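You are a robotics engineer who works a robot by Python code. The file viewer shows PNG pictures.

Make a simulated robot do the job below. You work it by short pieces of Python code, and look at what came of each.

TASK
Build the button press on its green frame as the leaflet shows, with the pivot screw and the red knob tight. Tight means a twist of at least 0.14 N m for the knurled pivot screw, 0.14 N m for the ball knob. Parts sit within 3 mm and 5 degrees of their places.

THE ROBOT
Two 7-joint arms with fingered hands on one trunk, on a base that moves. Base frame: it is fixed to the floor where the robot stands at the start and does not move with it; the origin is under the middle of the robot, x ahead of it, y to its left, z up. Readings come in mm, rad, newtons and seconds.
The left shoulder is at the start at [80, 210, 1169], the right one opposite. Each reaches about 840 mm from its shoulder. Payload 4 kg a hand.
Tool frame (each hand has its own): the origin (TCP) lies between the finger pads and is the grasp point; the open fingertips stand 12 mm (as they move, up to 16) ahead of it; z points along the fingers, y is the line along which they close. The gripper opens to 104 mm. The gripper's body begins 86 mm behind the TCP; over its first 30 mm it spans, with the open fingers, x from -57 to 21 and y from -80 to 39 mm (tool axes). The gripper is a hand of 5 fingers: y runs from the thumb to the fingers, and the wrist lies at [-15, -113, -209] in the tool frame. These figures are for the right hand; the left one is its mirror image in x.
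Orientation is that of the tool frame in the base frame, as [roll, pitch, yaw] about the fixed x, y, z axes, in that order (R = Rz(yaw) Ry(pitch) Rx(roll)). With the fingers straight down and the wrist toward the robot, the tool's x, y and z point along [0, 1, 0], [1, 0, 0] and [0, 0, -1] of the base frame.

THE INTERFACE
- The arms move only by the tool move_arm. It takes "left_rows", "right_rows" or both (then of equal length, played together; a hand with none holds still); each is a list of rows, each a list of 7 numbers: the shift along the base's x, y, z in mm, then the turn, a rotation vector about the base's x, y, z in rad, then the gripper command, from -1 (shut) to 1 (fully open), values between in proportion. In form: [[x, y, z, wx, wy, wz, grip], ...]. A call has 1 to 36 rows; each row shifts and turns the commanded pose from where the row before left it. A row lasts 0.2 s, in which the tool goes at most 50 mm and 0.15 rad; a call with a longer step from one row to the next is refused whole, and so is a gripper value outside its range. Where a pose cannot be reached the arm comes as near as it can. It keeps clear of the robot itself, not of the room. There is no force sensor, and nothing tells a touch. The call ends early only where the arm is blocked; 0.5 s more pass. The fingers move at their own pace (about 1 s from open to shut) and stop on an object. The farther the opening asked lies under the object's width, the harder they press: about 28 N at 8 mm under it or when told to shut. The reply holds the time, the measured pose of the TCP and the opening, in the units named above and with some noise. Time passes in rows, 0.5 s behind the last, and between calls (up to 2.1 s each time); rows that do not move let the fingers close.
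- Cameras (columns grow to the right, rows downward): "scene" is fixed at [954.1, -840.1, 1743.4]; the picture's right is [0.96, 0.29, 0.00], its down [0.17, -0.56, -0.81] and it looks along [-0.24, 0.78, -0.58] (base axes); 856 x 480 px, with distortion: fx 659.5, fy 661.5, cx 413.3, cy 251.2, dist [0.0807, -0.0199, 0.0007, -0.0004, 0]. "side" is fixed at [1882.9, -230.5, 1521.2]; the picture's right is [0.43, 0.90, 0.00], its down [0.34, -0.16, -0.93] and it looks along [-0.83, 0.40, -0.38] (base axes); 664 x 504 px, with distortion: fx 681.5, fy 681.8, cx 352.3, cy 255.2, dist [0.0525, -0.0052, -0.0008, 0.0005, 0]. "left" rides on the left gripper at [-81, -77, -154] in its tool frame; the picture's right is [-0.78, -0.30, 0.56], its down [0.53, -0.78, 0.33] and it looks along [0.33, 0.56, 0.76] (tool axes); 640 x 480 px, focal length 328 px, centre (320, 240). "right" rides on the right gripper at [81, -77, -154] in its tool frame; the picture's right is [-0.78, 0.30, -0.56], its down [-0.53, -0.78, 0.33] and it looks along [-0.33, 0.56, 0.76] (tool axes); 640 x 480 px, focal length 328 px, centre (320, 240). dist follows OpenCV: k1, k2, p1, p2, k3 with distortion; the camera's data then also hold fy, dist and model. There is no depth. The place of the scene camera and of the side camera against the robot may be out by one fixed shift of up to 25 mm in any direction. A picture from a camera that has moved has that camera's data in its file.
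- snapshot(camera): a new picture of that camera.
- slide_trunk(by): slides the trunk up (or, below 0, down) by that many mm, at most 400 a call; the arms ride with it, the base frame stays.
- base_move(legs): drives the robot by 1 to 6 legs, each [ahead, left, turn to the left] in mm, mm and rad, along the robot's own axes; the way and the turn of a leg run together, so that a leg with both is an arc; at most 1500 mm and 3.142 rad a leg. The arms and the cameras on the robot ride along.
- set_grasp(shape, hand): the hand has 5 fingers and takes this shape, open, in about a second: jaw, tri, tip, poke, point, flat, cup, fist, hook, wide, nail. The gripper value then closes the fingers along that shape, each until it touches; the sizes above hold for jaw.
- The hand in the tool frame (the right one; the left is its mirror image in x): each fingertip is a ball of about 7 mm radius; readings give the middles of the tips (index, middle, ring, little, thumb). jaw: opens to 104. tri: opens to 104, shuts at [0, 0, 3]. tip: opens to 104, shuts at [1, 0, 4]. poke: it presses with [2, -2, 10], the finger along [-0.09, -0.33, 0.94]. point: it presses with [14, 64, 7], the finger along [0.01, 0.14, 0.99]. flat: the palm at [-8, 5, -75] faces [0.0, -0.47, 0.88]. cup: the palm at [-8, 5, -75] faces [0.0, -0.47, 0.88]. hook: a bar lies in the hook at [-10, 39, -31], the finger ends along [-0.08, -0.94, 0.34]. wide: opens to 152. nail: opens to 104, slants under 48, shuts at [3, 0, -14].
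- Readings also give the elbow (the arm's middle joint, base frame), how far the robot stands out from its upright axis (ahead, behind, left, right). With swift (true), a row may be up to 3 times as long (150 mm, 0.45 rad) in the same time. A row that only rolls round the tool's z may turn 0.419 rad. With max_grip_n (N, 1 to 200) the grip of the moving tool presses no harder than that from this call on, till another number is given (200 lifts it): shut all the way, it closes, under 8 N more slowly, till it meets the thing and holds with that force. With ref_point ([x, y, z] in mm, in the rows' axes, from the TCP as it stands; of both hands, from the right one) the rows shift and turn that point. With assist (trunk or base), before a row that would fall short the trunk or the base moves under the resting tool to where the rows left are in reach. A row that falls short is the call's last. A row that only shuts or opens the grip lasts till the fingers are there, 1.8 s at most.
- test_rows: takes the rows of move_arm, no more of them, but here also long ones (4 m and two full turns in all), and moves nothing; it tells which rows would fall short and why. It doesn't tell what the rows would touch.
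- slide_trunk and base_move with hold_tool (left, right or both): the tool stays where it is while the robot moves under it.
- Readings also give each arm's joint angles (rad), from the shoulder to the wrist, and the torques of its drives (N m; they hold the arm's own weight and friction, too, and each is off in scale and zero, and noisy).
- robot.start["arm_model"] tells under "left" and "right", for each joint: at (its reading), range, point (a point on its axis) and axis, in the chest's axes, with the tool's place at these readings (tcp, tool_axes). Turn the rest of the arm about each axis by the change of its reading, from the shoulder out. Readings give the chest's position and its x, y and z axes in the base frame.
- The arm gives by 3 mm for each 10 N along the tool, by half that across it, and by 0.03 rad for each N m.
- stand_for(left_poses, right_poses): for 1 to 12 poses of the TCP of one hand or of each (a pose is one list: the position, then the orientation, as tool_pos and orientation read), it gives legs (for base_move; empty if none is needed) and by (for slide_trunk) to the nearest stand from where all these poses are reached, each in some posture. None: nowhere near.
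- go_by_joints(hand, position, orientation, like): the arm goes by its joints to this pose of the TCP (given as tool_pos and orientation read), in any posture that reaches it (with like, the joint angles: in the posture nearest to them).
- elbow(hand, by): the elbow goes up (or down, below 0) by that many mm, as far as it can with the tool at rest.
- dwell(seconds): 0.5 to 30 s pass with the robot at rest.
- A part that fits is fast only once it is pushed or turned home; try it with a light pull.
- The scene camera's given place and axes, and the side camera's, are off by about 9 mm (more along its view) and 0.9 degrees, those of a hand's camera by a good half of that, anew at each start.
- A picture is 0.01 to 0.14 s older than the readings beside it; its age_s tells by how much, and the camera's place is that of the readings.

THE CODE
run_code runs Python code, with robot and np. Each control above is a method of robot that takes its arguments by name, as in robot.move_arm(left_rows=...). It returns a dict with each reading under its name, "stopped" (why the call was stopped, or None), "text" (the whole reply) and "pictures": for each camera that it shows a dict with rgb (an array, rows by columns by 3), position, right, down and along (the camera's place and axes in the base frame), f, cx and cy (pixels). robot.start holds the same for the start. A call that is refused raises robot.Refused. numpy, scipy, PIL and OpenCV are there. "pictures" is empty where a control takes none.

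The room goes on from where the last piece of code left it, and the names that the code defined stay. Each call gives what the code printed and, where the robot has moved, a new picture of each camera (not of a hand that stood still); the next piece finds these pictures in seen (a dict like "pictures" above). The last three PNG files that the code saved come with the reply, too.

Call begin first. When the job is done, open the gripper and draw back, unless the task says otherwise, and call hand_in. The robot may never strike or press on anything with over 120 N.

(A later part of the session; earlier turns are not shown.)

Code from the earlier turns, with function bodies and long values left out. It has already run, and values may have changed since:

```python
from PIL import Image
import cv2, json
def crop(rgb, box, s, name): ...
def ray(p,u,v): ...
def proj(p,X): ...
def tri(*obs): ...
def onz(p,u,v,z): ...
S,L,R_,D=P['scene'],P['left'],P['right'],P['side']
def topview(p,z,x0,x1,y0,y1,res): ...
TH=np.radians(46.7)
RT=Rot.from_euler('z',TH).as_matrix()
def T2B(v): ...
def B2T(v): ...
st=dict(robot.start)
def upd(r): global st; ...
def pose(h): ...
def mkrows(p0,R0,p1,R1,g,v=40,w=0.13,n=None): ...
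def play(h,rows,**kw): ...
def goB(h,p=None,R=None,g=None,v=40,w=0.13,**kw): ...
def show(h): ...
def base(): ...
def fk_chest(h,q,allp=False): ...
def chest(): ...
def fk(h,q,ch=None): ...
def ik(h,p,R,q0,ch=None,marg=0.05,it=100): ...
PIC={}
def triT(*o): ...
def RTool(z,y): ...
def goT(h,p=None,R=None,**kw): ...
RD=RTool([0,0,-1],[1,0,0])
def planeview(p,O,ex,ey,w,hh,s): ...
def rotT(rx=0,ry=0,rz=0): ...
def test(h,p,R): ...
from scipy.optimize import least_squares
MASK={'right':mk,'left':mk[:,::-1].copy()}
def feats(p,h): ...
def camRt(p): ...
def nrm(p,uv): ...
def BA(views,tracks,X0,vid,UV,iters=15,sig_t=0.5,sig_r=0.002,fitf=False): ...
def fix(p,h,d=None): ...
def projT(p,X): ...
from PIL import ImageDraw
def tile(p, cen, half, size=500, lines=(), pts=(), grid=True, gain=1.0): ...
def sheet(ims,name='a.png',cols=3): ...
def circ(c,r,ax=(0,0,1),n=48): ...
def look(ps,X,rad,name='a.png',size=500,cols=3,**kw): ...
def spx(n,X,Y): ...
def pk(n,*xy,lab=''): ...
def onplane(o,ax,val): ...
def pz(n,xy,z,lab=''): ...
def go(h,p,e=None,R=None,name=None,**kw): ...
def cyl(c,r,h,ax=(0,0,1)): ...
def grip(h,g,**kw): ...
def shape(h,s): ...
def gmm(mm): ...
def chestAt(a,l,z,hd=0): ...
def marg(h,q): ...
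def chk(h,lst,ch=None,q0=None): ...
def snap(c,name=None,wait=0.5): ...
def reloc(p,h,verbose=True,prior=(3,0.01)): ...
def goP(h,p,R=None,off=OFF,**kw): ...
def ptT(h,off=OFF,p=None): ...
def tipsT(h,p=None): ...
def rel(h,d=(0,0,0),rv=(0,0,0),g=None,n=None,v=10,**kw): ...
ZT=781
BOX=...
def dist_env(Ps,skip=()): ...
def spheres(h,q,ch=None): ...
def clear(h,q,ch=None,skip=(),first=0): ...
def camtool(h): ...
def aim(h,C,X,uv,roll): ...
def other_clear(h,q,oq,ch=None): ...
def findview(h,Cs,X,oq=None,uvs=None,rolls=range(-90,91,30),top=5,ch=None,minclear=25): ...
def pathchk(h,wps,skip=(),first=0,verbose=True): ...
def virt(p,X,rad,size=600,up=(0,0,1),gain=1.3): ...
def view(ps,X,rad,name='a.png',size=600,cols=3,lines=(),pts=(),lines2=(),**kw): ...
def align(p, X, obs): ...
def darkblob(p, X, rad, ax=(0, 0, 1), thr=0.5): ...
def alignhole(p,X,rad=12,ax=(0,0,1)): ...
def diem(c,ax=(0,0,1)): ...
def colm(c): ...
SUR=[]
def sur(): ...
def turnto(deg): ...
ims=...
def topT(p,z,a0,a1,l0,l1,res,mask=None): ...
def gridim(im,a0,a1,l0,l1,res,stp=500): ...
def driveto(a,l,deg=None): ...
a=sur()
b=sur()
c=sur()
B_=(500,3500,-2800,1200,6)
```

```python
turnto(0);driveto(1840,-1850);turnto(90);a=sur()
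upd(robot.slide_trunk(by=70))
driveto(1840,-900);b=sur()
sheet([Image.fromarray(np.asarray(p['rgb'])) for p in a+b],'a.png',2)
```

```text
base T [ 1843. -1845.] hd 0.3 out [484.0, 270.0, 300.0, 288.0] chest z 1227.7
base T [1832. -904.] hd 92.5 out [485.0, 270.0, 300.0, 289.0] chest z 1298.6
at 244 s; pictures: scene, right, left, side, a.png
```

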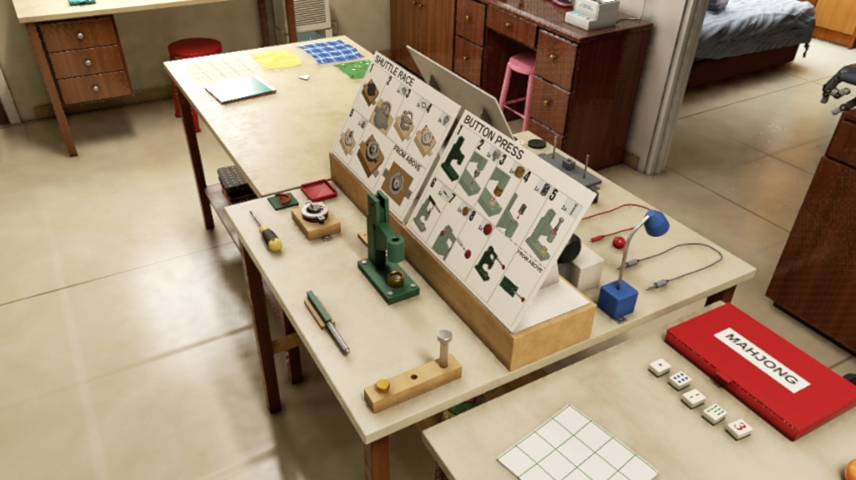

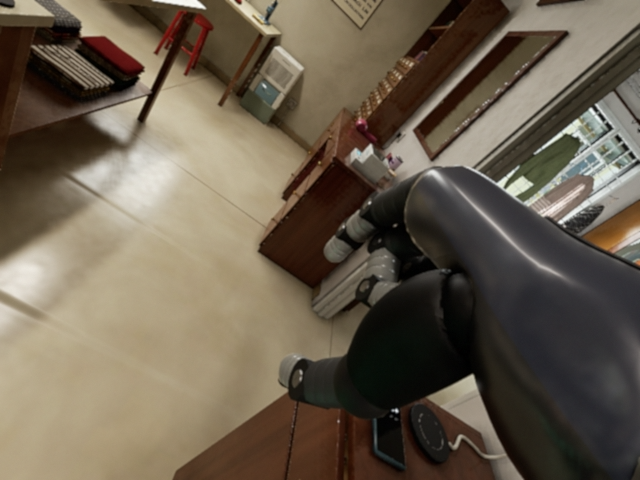

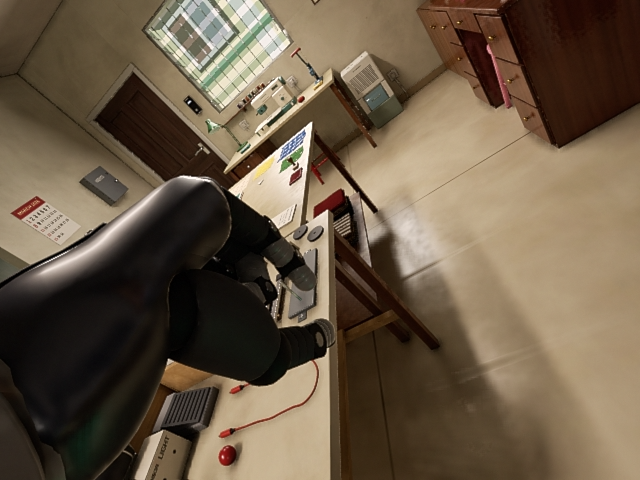

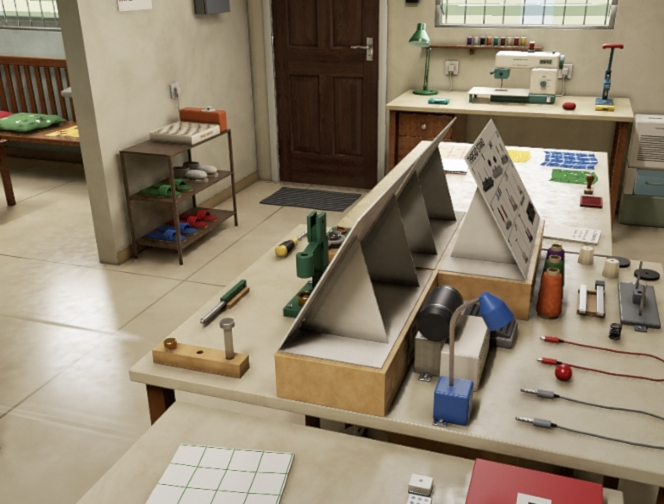

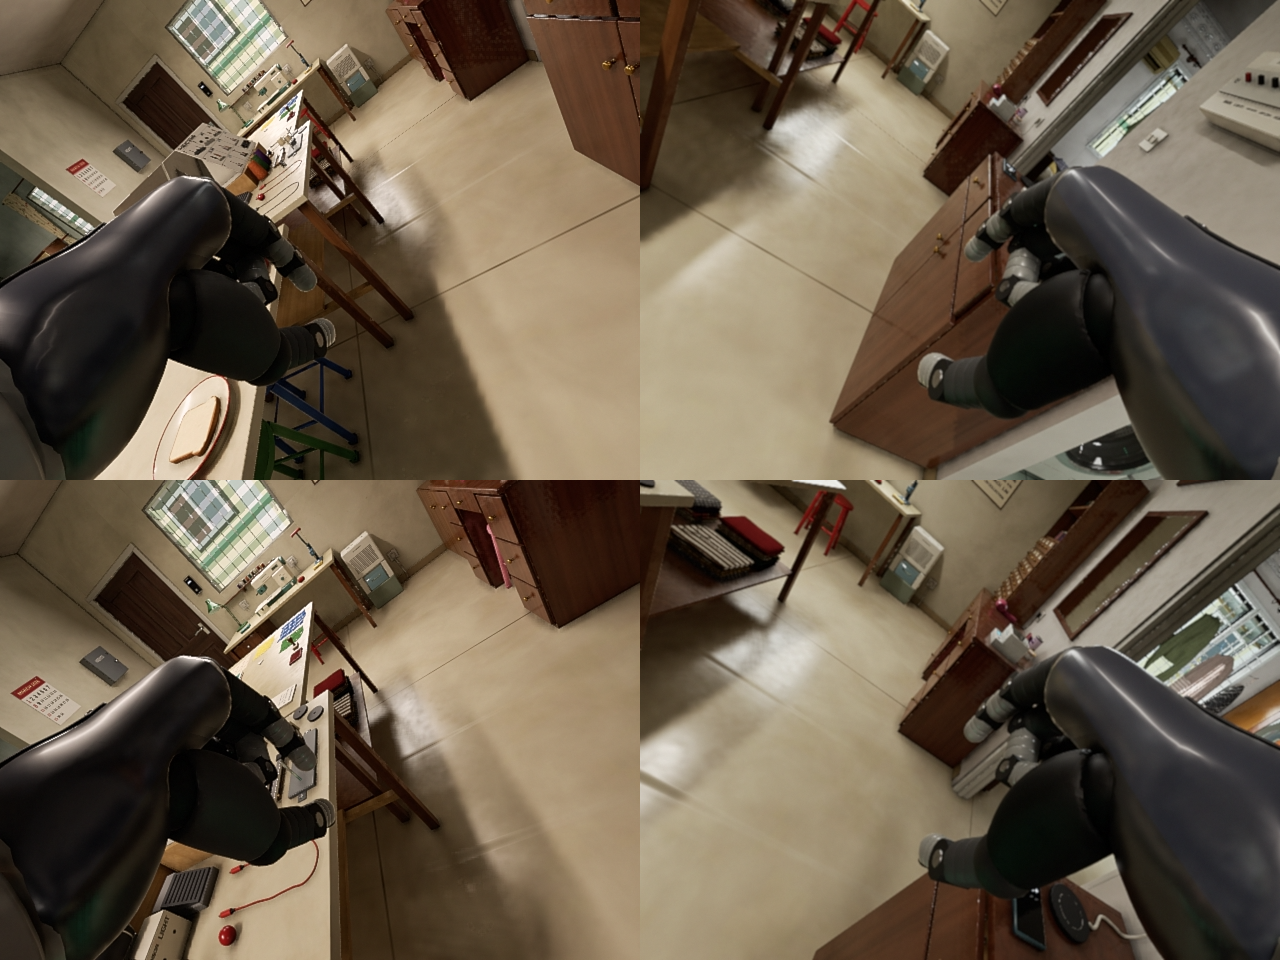

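```python
driveto(1820,-250);turnto(180);base()
a=sur()
view(a,[1200,-245,800],230,size=750)
```

```text
base T [1821. -252.] hd 92.4 out [484.0, 270.0, 300.0, 289.0] chest z 1298.5
base T [1818. -249.] hd -178.3 out [485.0, 270.0, 300.0, 288.0] chest z 1298.7
at 252 s; pictures: scene, right, left, side, a.png
```

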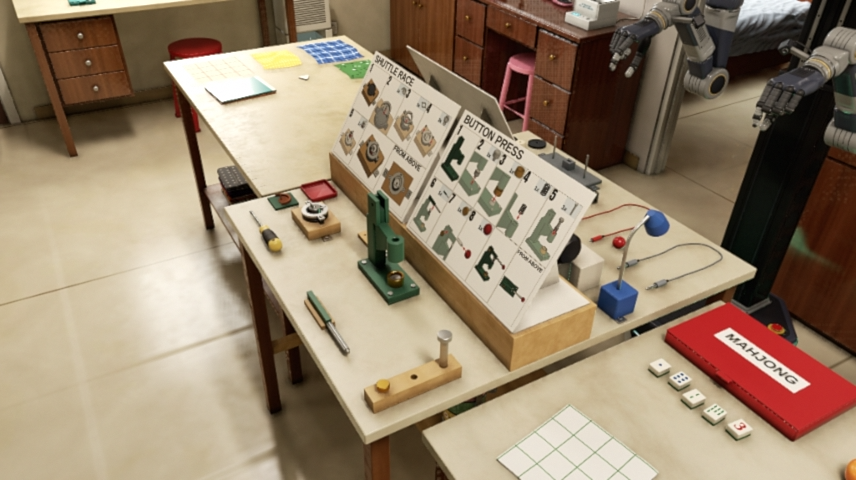

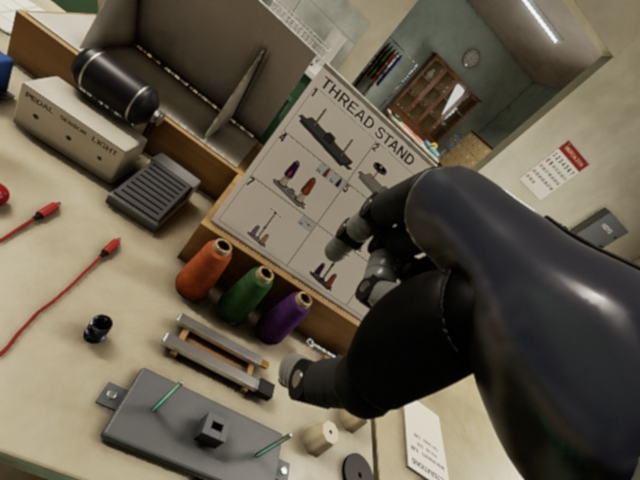

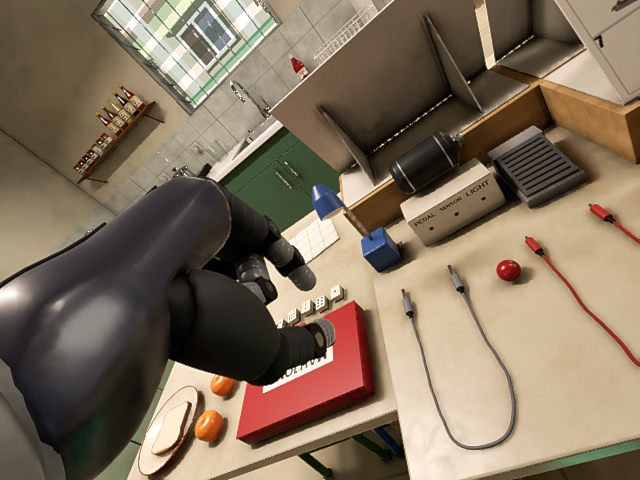

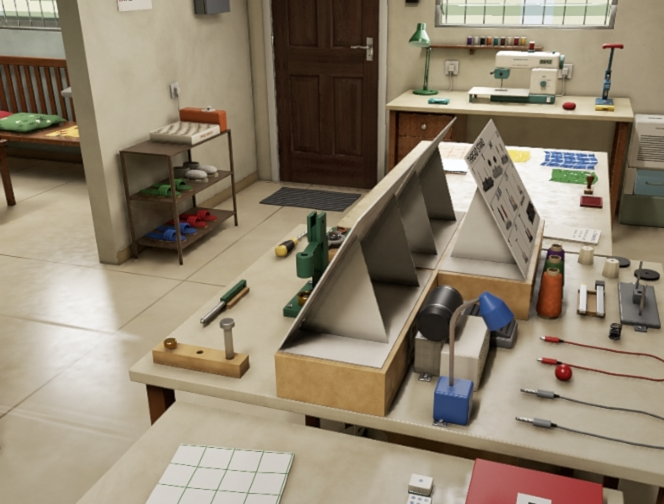

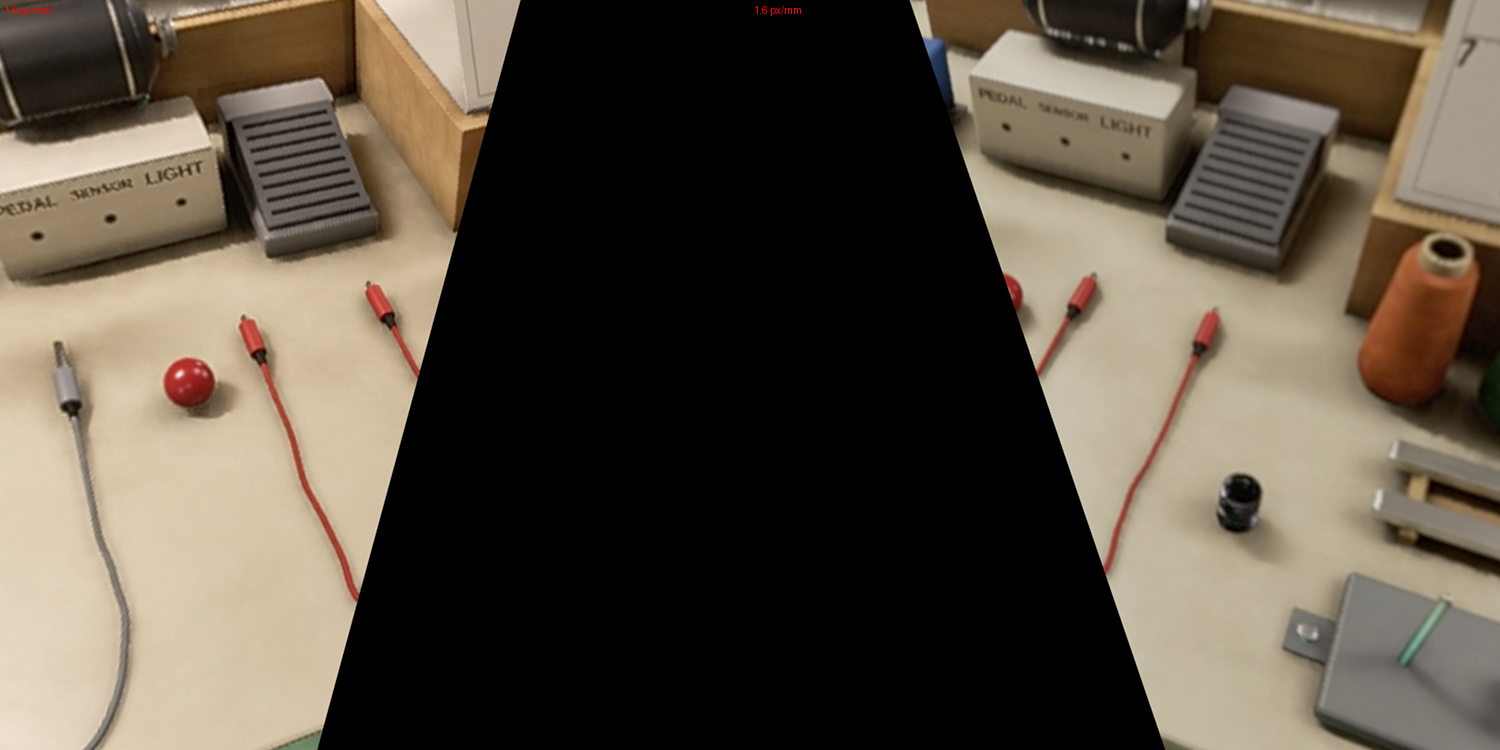

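```python
PIC['g0l'],PIC['g0r']=a
driveto(1750,-250,180)
RF=rotT(0,0,180)@RD
def RFe(rx=0,ry=0,rz=0): return rotT(0,0,180)@rotT(rx,ry,rz)@RD
goT('left',[1290,-400,1020],RFe(0,-10,0),v=30);goT('right',[1300,-130,1020],RFe(0,-10,0),v=30)
a=[snap('left','g1l'),snap('right','g1r')]
print('ball',triT((PIC['g0l'],509,270),(S,619,242)))
print('spring',onplane((PIC['g0r'],99,327),2,797))
print('lamp shade',triT((PIC['g0l'],327,200),(S,655,222),(D,493,311)))
print('rod1',triT((PIC['g0r'],180,384),(S,587,155),(D,645,286)))
print('rod2',triT((PIC['g0r'],291,435),(S,556,136),(D,641,262)))
print('cone',triT((PIC['g0r'],223,247),(D,553,271)))
```

```text
base T [1752. -252.] hd -179.9 out [486.0, 270.0, 300.0, 288.0] chest z 1298.3
ball (array([1161. , -347.7,  800.8]), [[1.5, -2.6], [1.4, 1.1]])
spring [1256.9 -155.   797. ]
lamp shade (array([1041.6, -518.1, 1004.5]), [[-1.0, -4.8], [0.2, -2.9], [0.3, 7.8]])
rod1 (array([1314.3,  -49.5,  880. ]), [[11.7, -4.2], [3.3, -2.8], [-1.7, 6.3]])
rod2 (array([1314.1,   87.3,  880.7]), [[9.2, -3.8], [2.6, -2.4], [-2.0, 6.1]])
cone (array([1131.9,  -85.1,  909.2]), [[7.2, -5.5], [2.9, 4.9]])
at 259 s; pictures: scene, right, left, side
```

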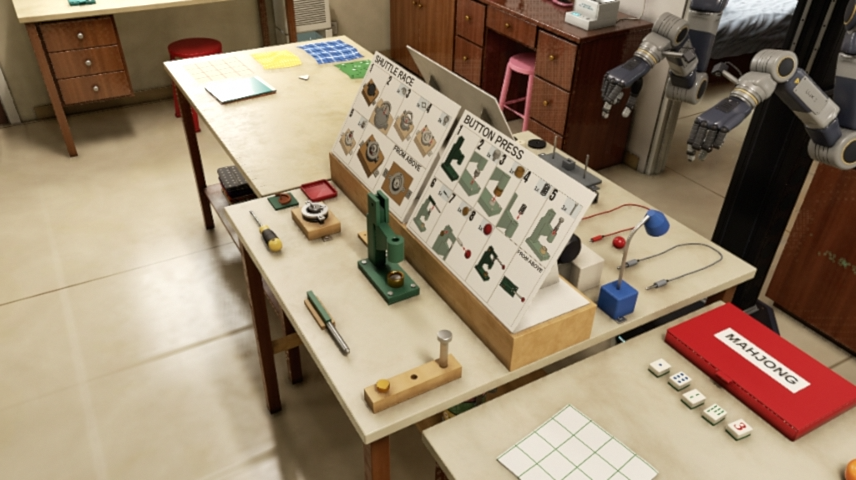

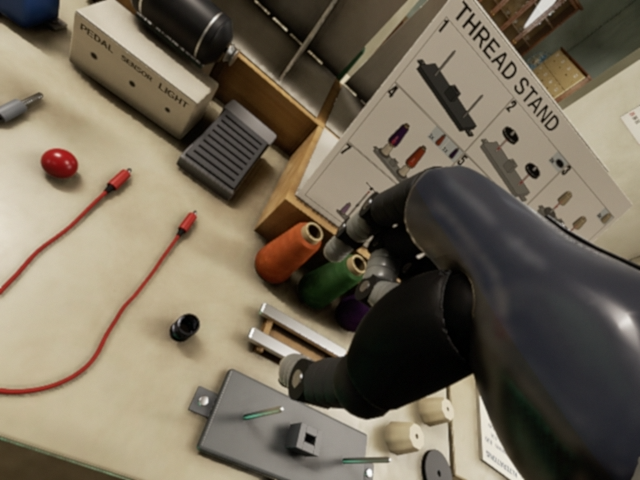

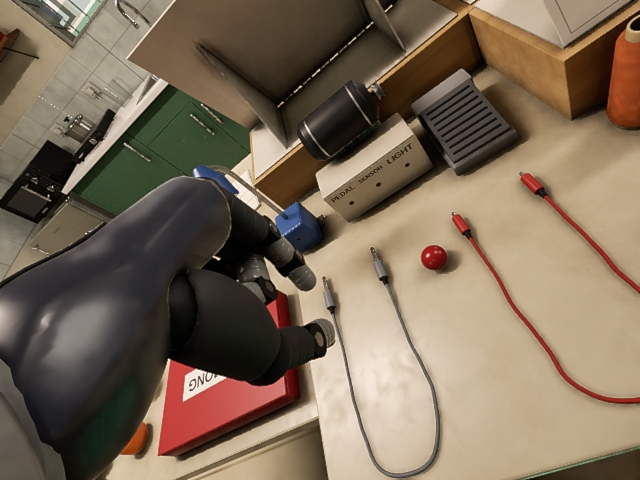

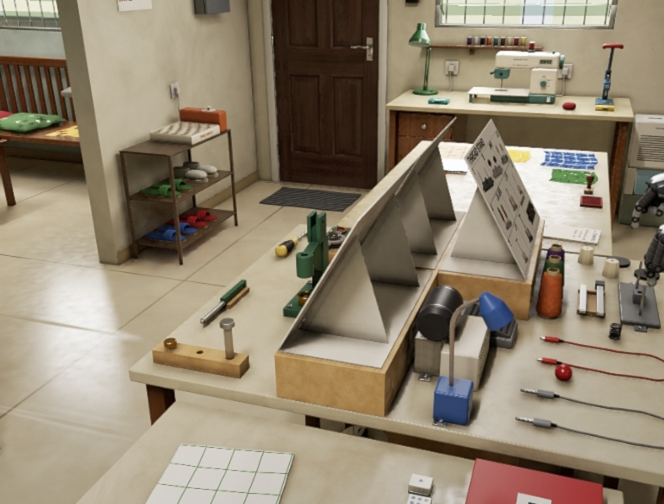

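```python
BOXN=dict(BOX)
BOXF={'table':BOX['table'],'lamp':([950,-565,ZT],[1095,-475,1045]),'stand':([1270,-95,ZT],[1360,130,800]),'rod1':([1306,-58,ZT],[1322,-41,885]),'rod2':([1306,80,ZT],[1322,96,885]),'cones':([1100,-115,ZT],[1165,100,915]),'rails':([1190,-100,ZT],[1250,70,812]),'ctrl':([850,-450,ZT],[1040,-280,900]),'pedal':([900,-275,ZT],[1060,-180,830]),'lbox2':([850,-130,ZT],[1100,300,886]),'leaf2':([900,-130,ZT],[1050,300,1150]),'leaf1':([660,-560,ZT],[860,300,1155]),'spring':([1243,-169,ZT],[1271,-141,820])}
def dist_env(Ps,skip=()):
    Ps=np.atleast_2d(Ps);out={}
    for k,(lo,hi) in BOX.items():
        if k in skip:continue
        d=np.maximum(np.maximum(np.array(lo)-Ps,Ps-np.array(hi)),0);out[k]=np.linalg.norm(d,axis=1)
    if 'leaf1' not in BOX:
        n=np.array([-0.880,0,0.474]);d=(Ps-[670,0,885])@n;out['leaflet']=np.hypot(np.maximum(d,0),np.maximum(np.maximum(Ps[:,2]-1155,Ps[:,1]*-1-562),0))
    return out
BOX=BOXF
BL,e=triT((PIC['g0l'],509,270),(PIC['g1l'],434,257),(PIC['g1r'],59.5,163));print(BL,e)
goT('right',[1320,-30,1050],RFe(0,-15,0),v=30)
shape('left','tri');grip('left',gmm(54))
w=[([BL[0],BL[1],900],RF),([BL[0],BL[1],845],RF)];c=pathchk('left',w);chk('left',[([BL[0],BL[1],800],RF)])
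goP('left',*w[0],v=25);snap('left','g2l');goP('left',*w[1],v=20);snap('left','g3l');show('left')
view([PIC['g2l'],PIC['g3l'],PIC['g1r']],BL,30,size=520,pts=[BL])
```

```text
[1162.  -351.1  799.6] [[-0.1, -0.5], [0.4, 1.9], [1.6, -0.8]]
path [1162. -351.  900.] clear (76.4, 'lamp') other 162 ik 0.0 [ 0.34  0.63 -0.93  1.32  0.14 -1.17  0.61]
path [1162. -351.  845.] clear (49.0, 'table') other 212 ik 0.0 [ 0.32  0.58 -0.95  1.18  0.1  -1.01  0.64]
[1162. -351.  800.] e 0.0 q [ 0.31  0.58 -1.01  1.04  0.08 -0.87  0.7 ] marg 1.01 elbow [1530. -524. 1042.] wrist [1275. -366. 1009.]
left T pos [1164.  -349.1  848.4] z [-0.001 -0.003 -1.   ] y [-1.     0.006  0.001] gap 53.7 q [0.34, 0.574, -0.962, 1.215, 0.096, -1.021, 0.632]
at 267 s; pictures: scene, right, left, side, a.png
```

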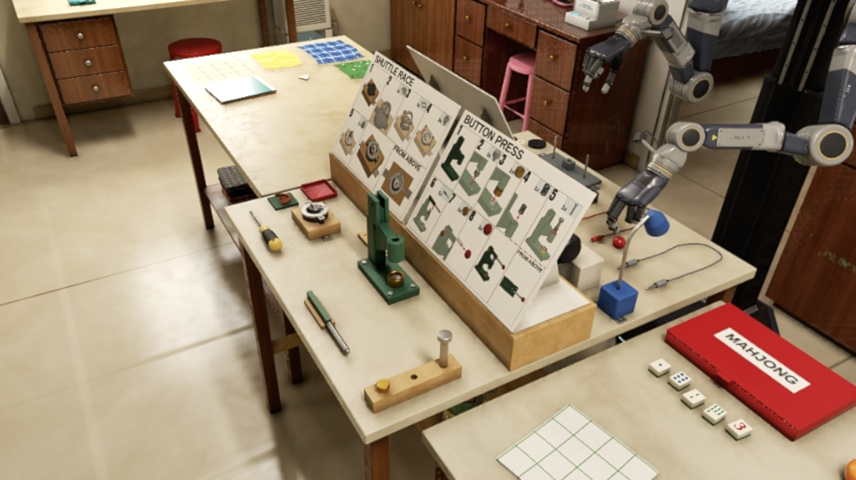

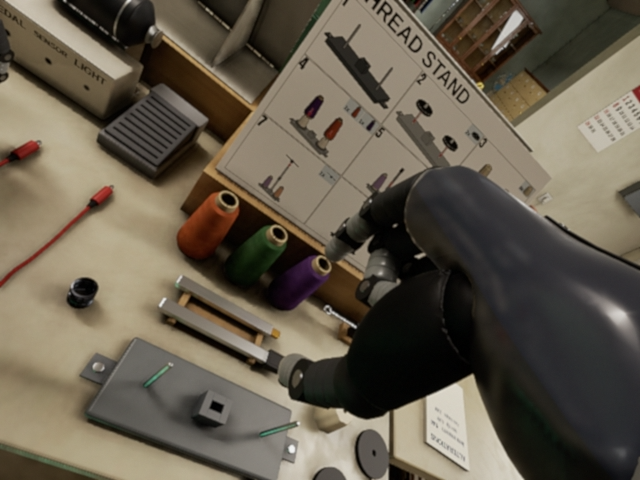

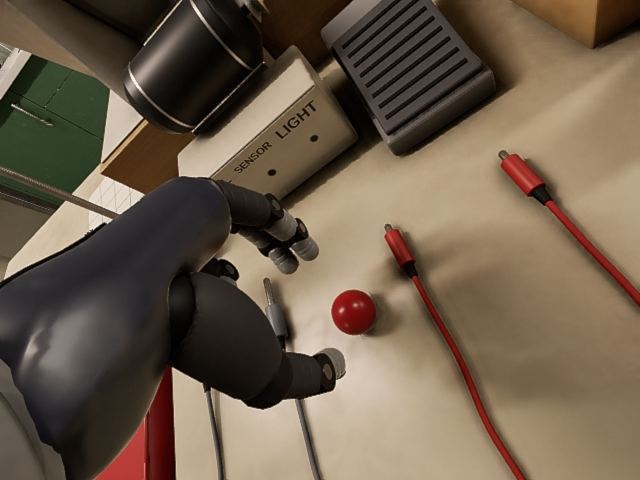

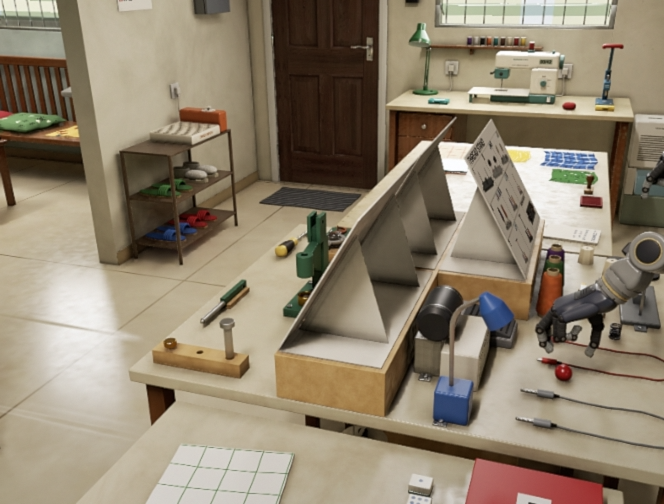

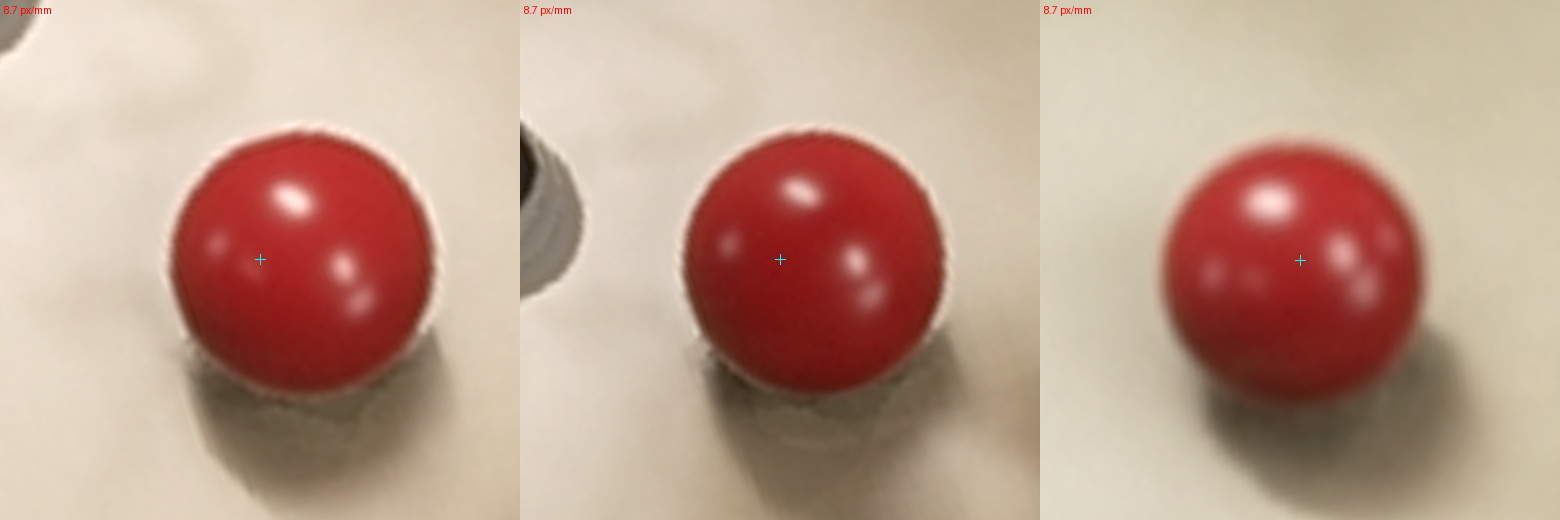

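```python
def ballfit(p,X,rad=30,r=15.0,thr=0.5):
    q=virt(p,X,rad,400,gain=1);a=q['rgb'].astype(float);red=(a[...,0]-a[...,1])/(a[...,0]+a[...,1]+8)
    m=(red>0.33).astype(np.uint8);n,lb,stt,cen=cv2.connectedComponentsWithStats(m);k=1+np.argmax(stt[1:,4])
    cs=max(cv2.findContours((lb==k).astype(np.uint8),cv2.RETR_EXTERNAL,cv2.CHAIN_APPROX_NONE)[0],key=len)[:,0].astype(float)+.5
    hull=cv2.convexHull(cs.astype(np.float32));keep=np.array([abs(cv2.pointPolygonTest(hull,tuple(map(float,x)),True))<2.5 for x in cs]);cs=cs[keep]
    s=least_squares(lambda x:np.hypot(*(cs-x[:2]).T)-x[2],[*cen[k],100],loss='cauchy',f_scale=1.5)
    o,d=ray(q,*s.x[:2]);D_=r*np.hypot(q['f'],s.x[2]+.5)/(s.x[2]+.5)
    return (q,*s.x[:2]),B2T(o+d*D_).round(1)
ob=[]
for k in('g0l','g1l','g2l','g3l','g1r'):
    o,X=ballfit(PIC[k],BL);ob.append(o);print(k,X,onplane(o,2,795.5))
print(triT(*ob[1:4])[0],triT(*ob[1:])[0])
```

```text
g0l [1157.9 -351.8  793.1] [1159.9 -352.   795.5]
g1l [1158.4 -351.   797.1] [1157.4 -351.1  795.5]
g2l [1157.7 -348.4  796.7] [1157.3 -348.8  795.5]
g3l [1158.2 -349.2  796.8] [1157.7 -349.7  795.5]
g1r [1158.4 -354.   790.8] [1161.6 -352.2  795.5]
[1156.2 -350.7  792.6] [1156.1 -351.9  790.8]
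at 267 s; pictures: none, as the robot has not moved
```

```python
OB=np.array([0,1.0,3.3])
d=np.array([1158.0,-349.3,796.0])-ptT('left',OB,PIC['g3l']);print(d)
rel('left',d+[0,0,12],v=10,g=gmm(46));p=snap('left');o,X=ballfit(p,BL);print(X,onplane(o,2,796),ptT('left',OB))
d=(X+onplane(o,2,796))/2-ptT('left',OB);d[2]=-12;print(d)
rel('left',d,v=4);p=snap('left');o,X=ballfit(p,BL);print(X,ptT('left',OB))
view([p],X,40,size=600,pts=tipsT('left')[[0,1,4]])
```

```text
[ -5.02074149  -0.16014956 -49.10060808]
[1158.4 -348.1  797.5] [1157.8 -348.8  796. ] [1157.25140275 -350.58899192  809.19940958]
[  0.84859725   2.13899192 -12.        ]
[1158.3 -347.6  797.1] [1157.79021176 -349.1194053   795.09940958]
at 271 s; pictures: scene, left, side, a.png
```

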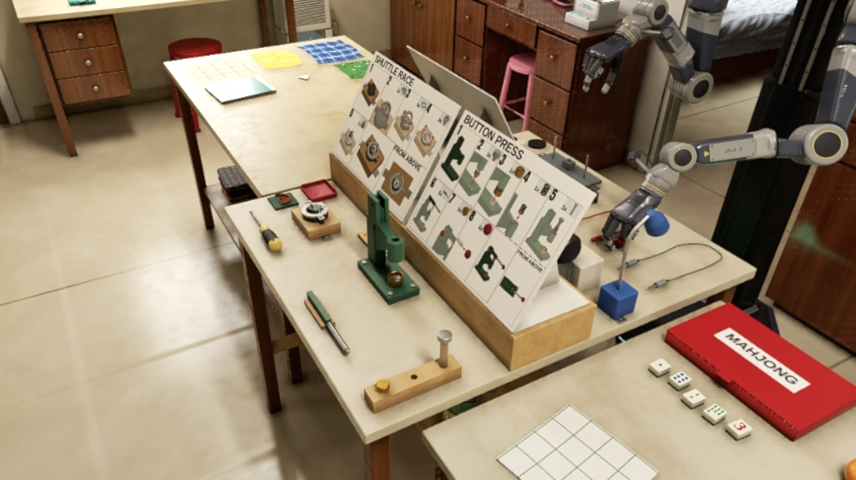

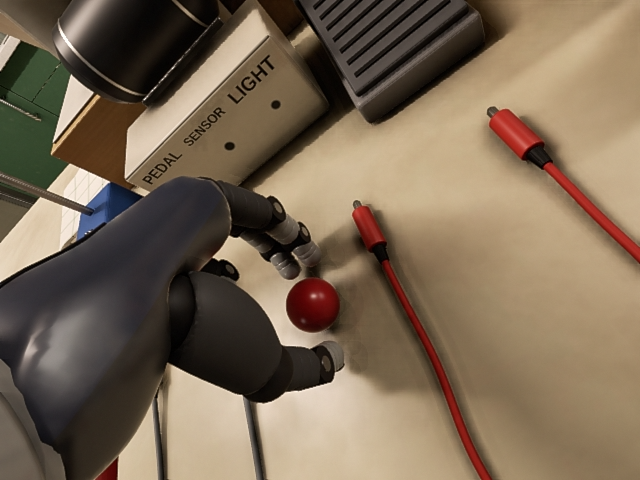

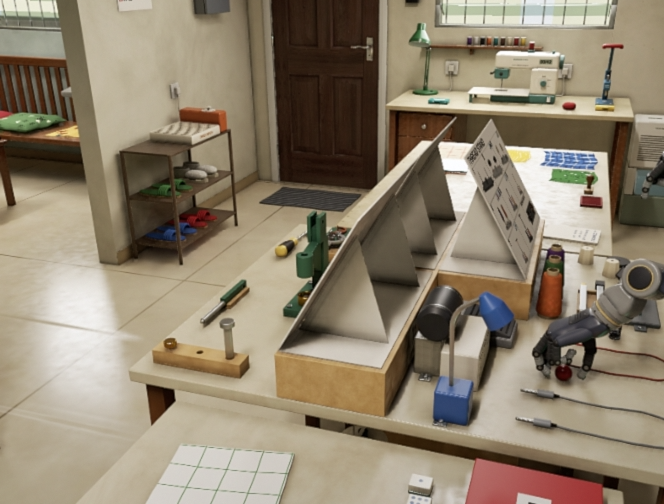

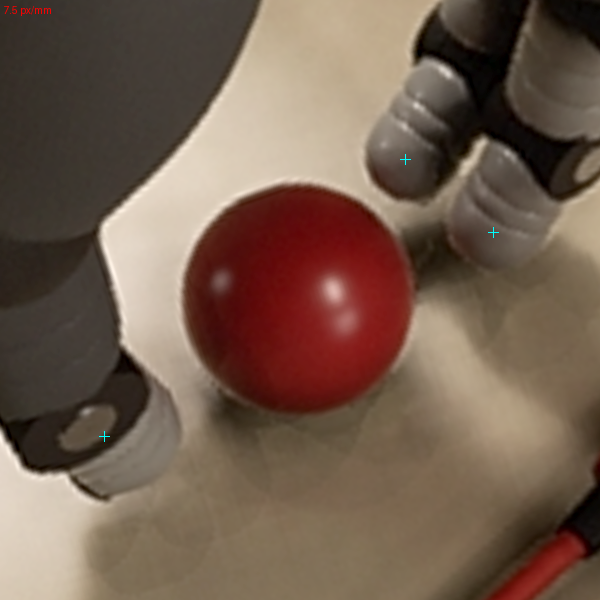

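```python
rel('left',[0.3,0.8,0.3])
grip('left',-1,max_grip_n=10);p=snap('left');print(st['left_finger_gap'],st['left_fingertips'])
def inhand(p,X): P,R=p['tool'];return (R.T@(T2B(X)-P)).round(1)
o,X=ballfit(p,X);print(inhand(p,X))
rel('left',[0,0,20],v=5);p2=snap('left');o,X2=ballfit(p2,ptT('left',OB));print(inhand(p2,X2),st['left_finger_gap'])
sheet([tile(q,(315,305),60,500) for q in (p,p2)])
```

```text
23.1 [[-8.2, 16.7, 4.5], [9.1, 18.1, 4.8], [24.8, -7.4, -61.4], [36.2, -8.1, -66.6], [0.4, -20.9, 2.7]]
[1.8 0.  2.2]
[0.2 0.3 2.2] 21.2
at 275 s; pictures: scene, left, side, a.png
```

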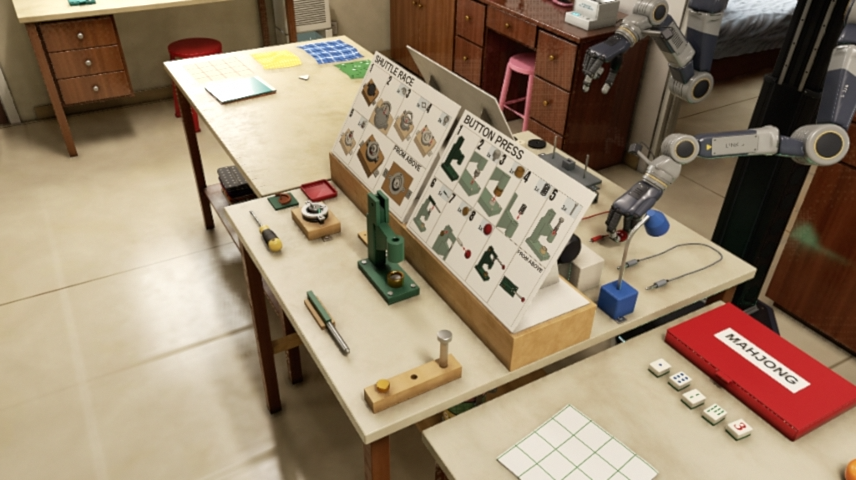

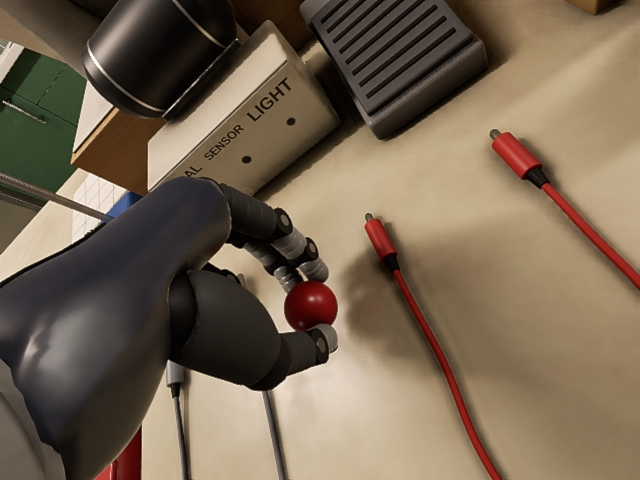

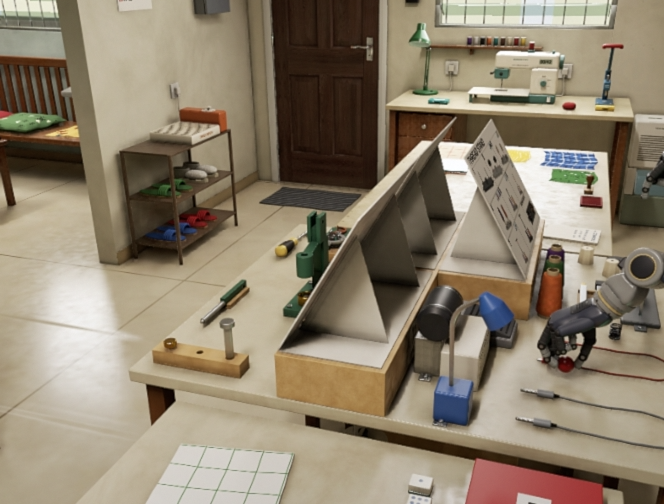

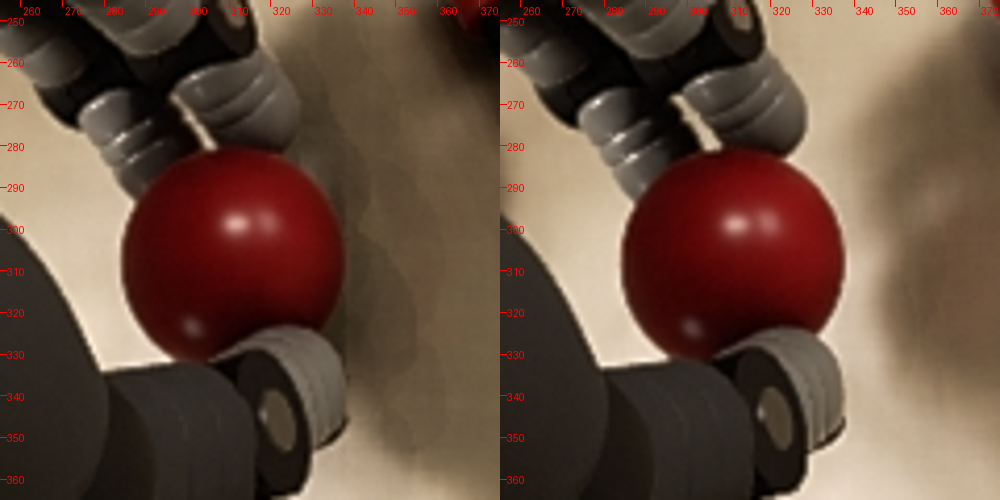

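```python
w=[([1200,-360,900],RF),([1300,-470,1030],RFe(0,-15,0))];pathchk('left',w)
for p,R in w:goP('left',p,R,v=20,w=0.08)
shape('right','tri');grip('right',gmm(50))
SP=np.array([1256,-155,816.])
w=[([1256,-155,930],RF),([1256,-155,865],RF)];c=pathchk('right',w)
goP('right',*w[0],v=25);snap('right','h1');goP('right',*w[1],v=20);snap('right','h2');show('right');show('left')
view([PIC['h1'],PIC['h2'],PIC['g1r']],SP-[0,0,17],32,size=520,gain=1.6)
```

```text
path [1200 -360  900] clear (35.7, 'table') other 212 ik 0.0 [ 0.43  0.5  -0.95  1.49  0.08 -1.22  0.57]
path [1300 -470 1030] clear (96.2, 'lamp') other 200 ik 0.0 [ 0.99  0.05 -0.9   2.22  0.11 -1.35 -0.05]
path [1256 -155  930] clear (67.1, 'cones') other 140 ik 0.0 [-0.45  0.24  0.15  1.74 -0.21 -1.35  0.27]
path [1256 -155  865] clear (30.0, 'spring') other 147 ik 0.0 [-0.45  0.16  0.15  1.6  -0.22 -1.14  0.32]
right T pos [1255.5 -153.7  867.3] z [ 0.001 -0.    -1.   ] y [-1.     0.    -0.001] gap 49.8 q [-0.433, 0.155, 0.134, 1.614, -0.216, -1.148, 0.321]
left T pos [1301.2 -470.1 1035.9] z [-0.256 -0.001 -0.967] y [-0.967 -0.     0.256] gap 22.0 q [0.962, 0.059, -0.871, 2.243, 0.105, -1.374, -0.042]
at 286 s; pictures: scene, right, left, side, a.png
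```

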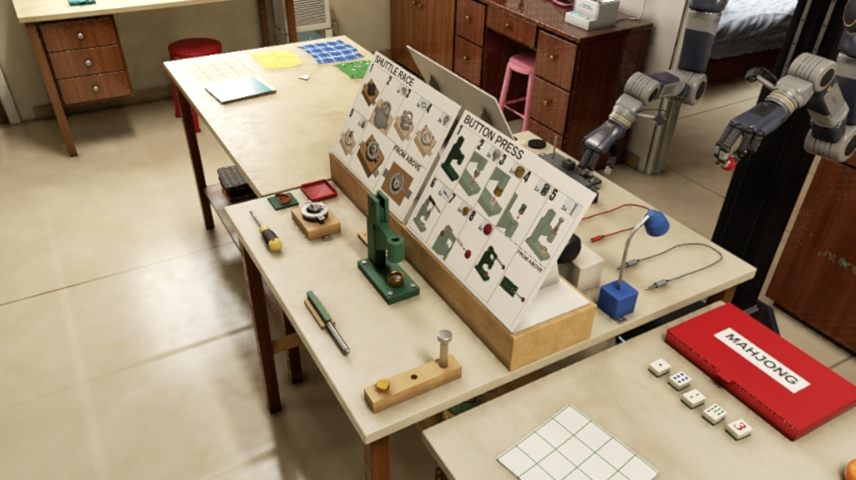

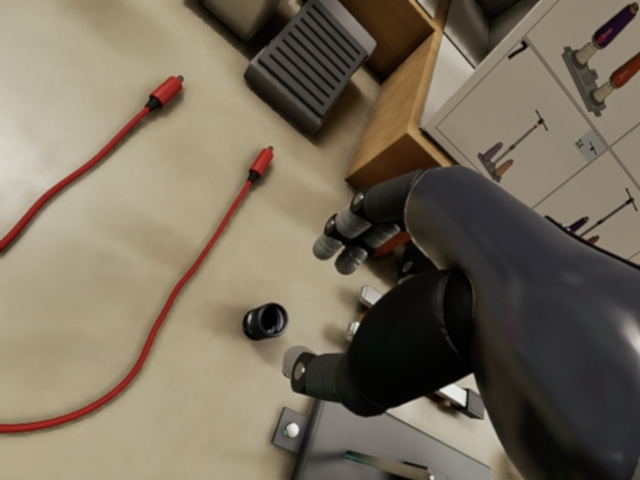

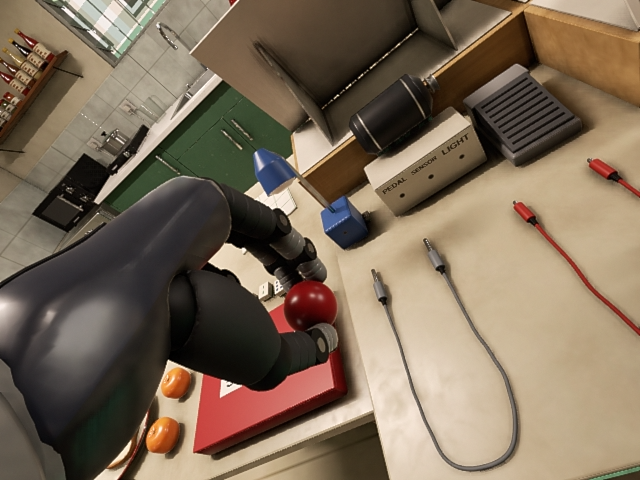

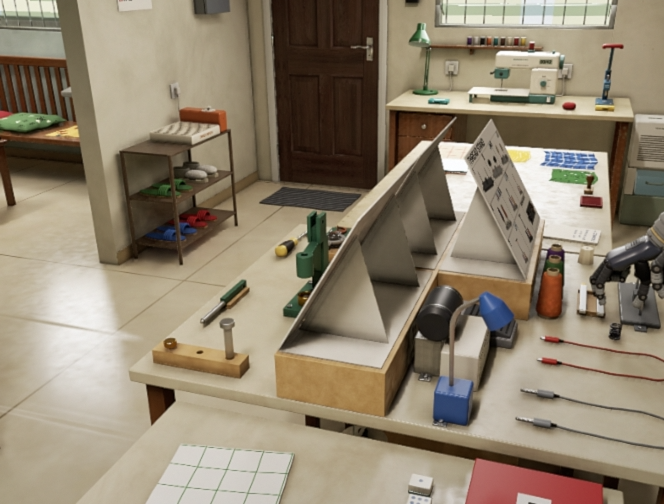

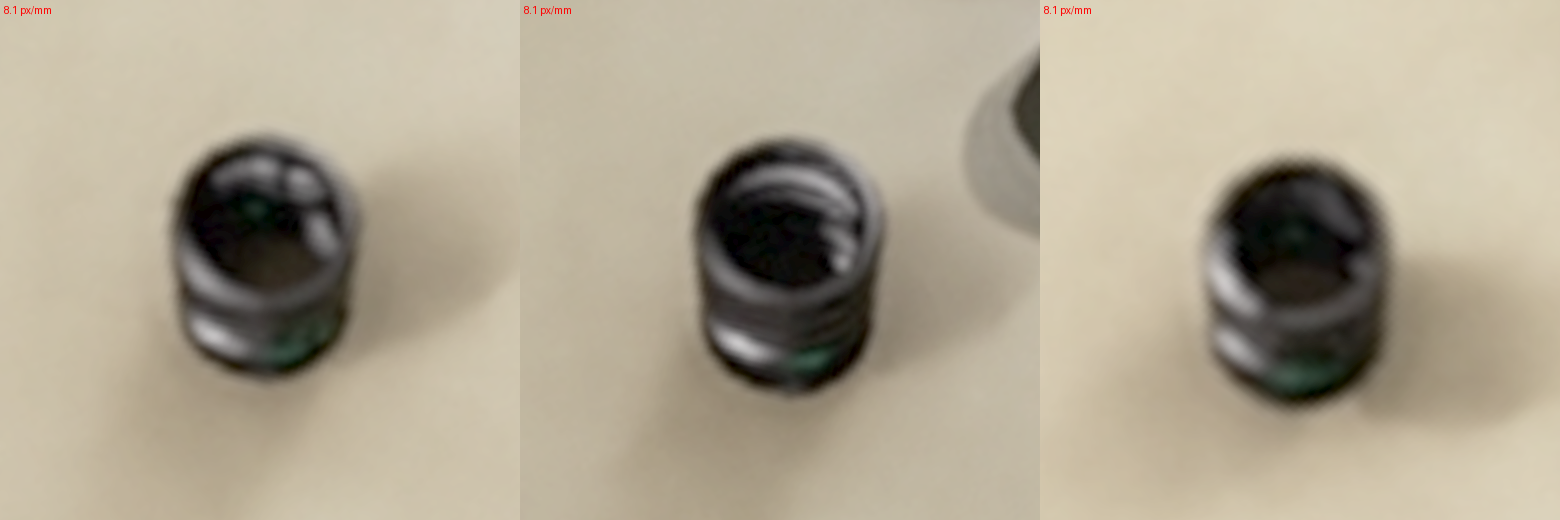

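```python
b1=pz('a',(266,302),781.5);b2=pz('a',(790,319),781.5)
for z in(805,808,811,814):pz('a',(790,222),z)
SP=np.array([b2[0],b2[1],810.])
rel('right',list(SP+[0,0,22]-ptT('right',np.array([0,1.3,3.3]))),v=10,g=gmm(42));snap('right','h3')
view([PIC['h2'],PIC['h3'],PIC['g0r']],SP-[0,0,14],30,size=520,gain=1.6,lines=cyl(SP,11.2,28.5))
```

```text
[1256.1 -153.9  781.5]
 [1257.  -154.2  781.5]
 [1255.4 -152.6  805. ]
 [1256.4 -153.7  808. ]
 [1257.5 -154.9  811. ]
 [1258.5 -156.   814. ]
at 288 s; pictures: scene, right, side, a.png
```

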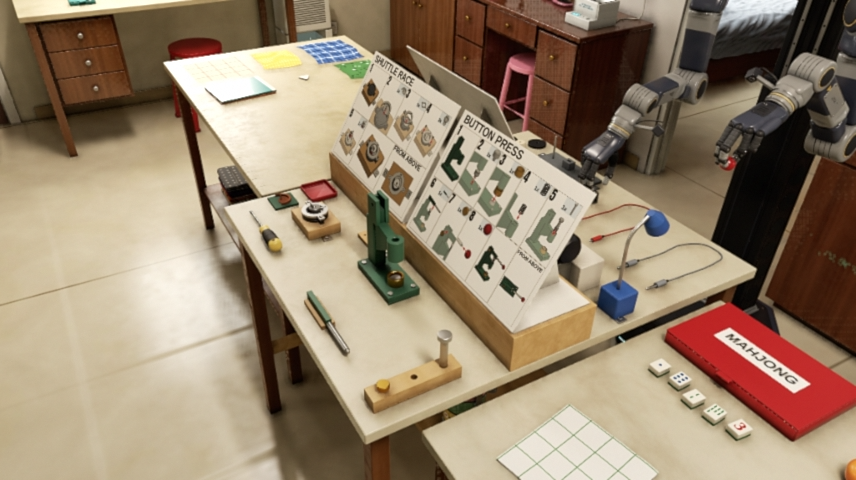

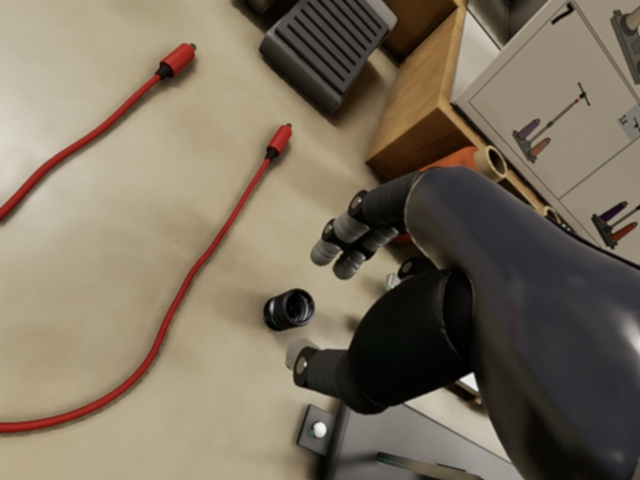

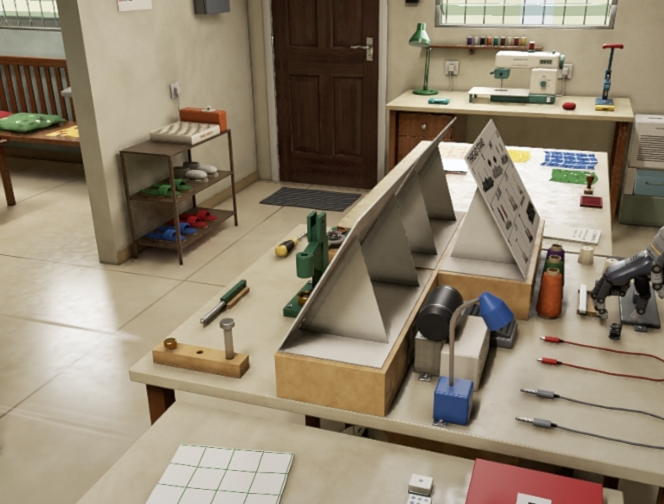

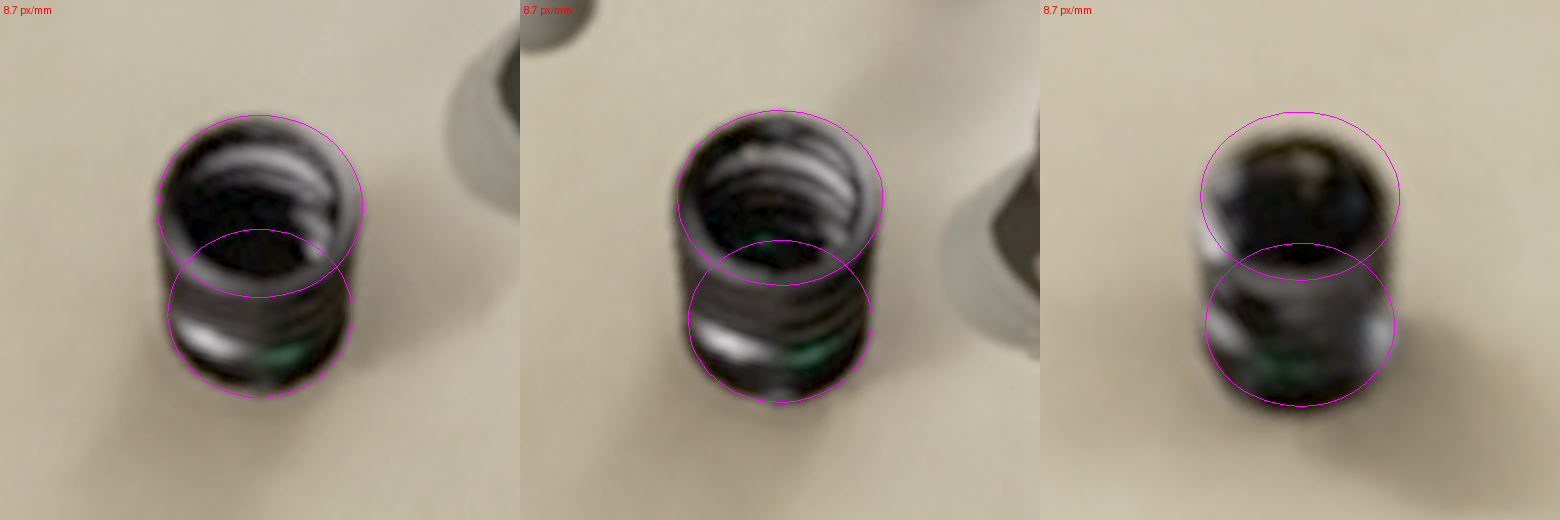

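```python
OS=np.array([0,1.2,3.3])
d=np.array([SP[0]+0.2,SP[1]-0.2,800])-ptT('right',OS,PIC['h3']);print(d)
rel('right',d,v=6);p0=snap('right');print(ptT('right',OS))
grip('right',-1,max_grip_n=6);p1=snap('right');print(st['right_finger_gap'],st['right_fingertips'])
rel('right',[0,0,20],v=5);p2=snap('right','h4');print(st['right_finger_gap'])
sheet([tile(q,(320,305),50,500,gain=1.5) for q in (p0,p1,p2)])
```

```text
[ -1.12659235  -0.50693373 -32.39689991]
[1256.23702855 -155.17514394  798.59689991]
16.0 [[9.3, 10.1, 3.9], [-9.2, 14.3, 4.0], [-24.9, -6.6, -61.7], [-36.3, -8.3, -67.1], [0.2, -19.1, 2.7]]
14.9
at 294 s; pictures: scene, right, side, a.png
```

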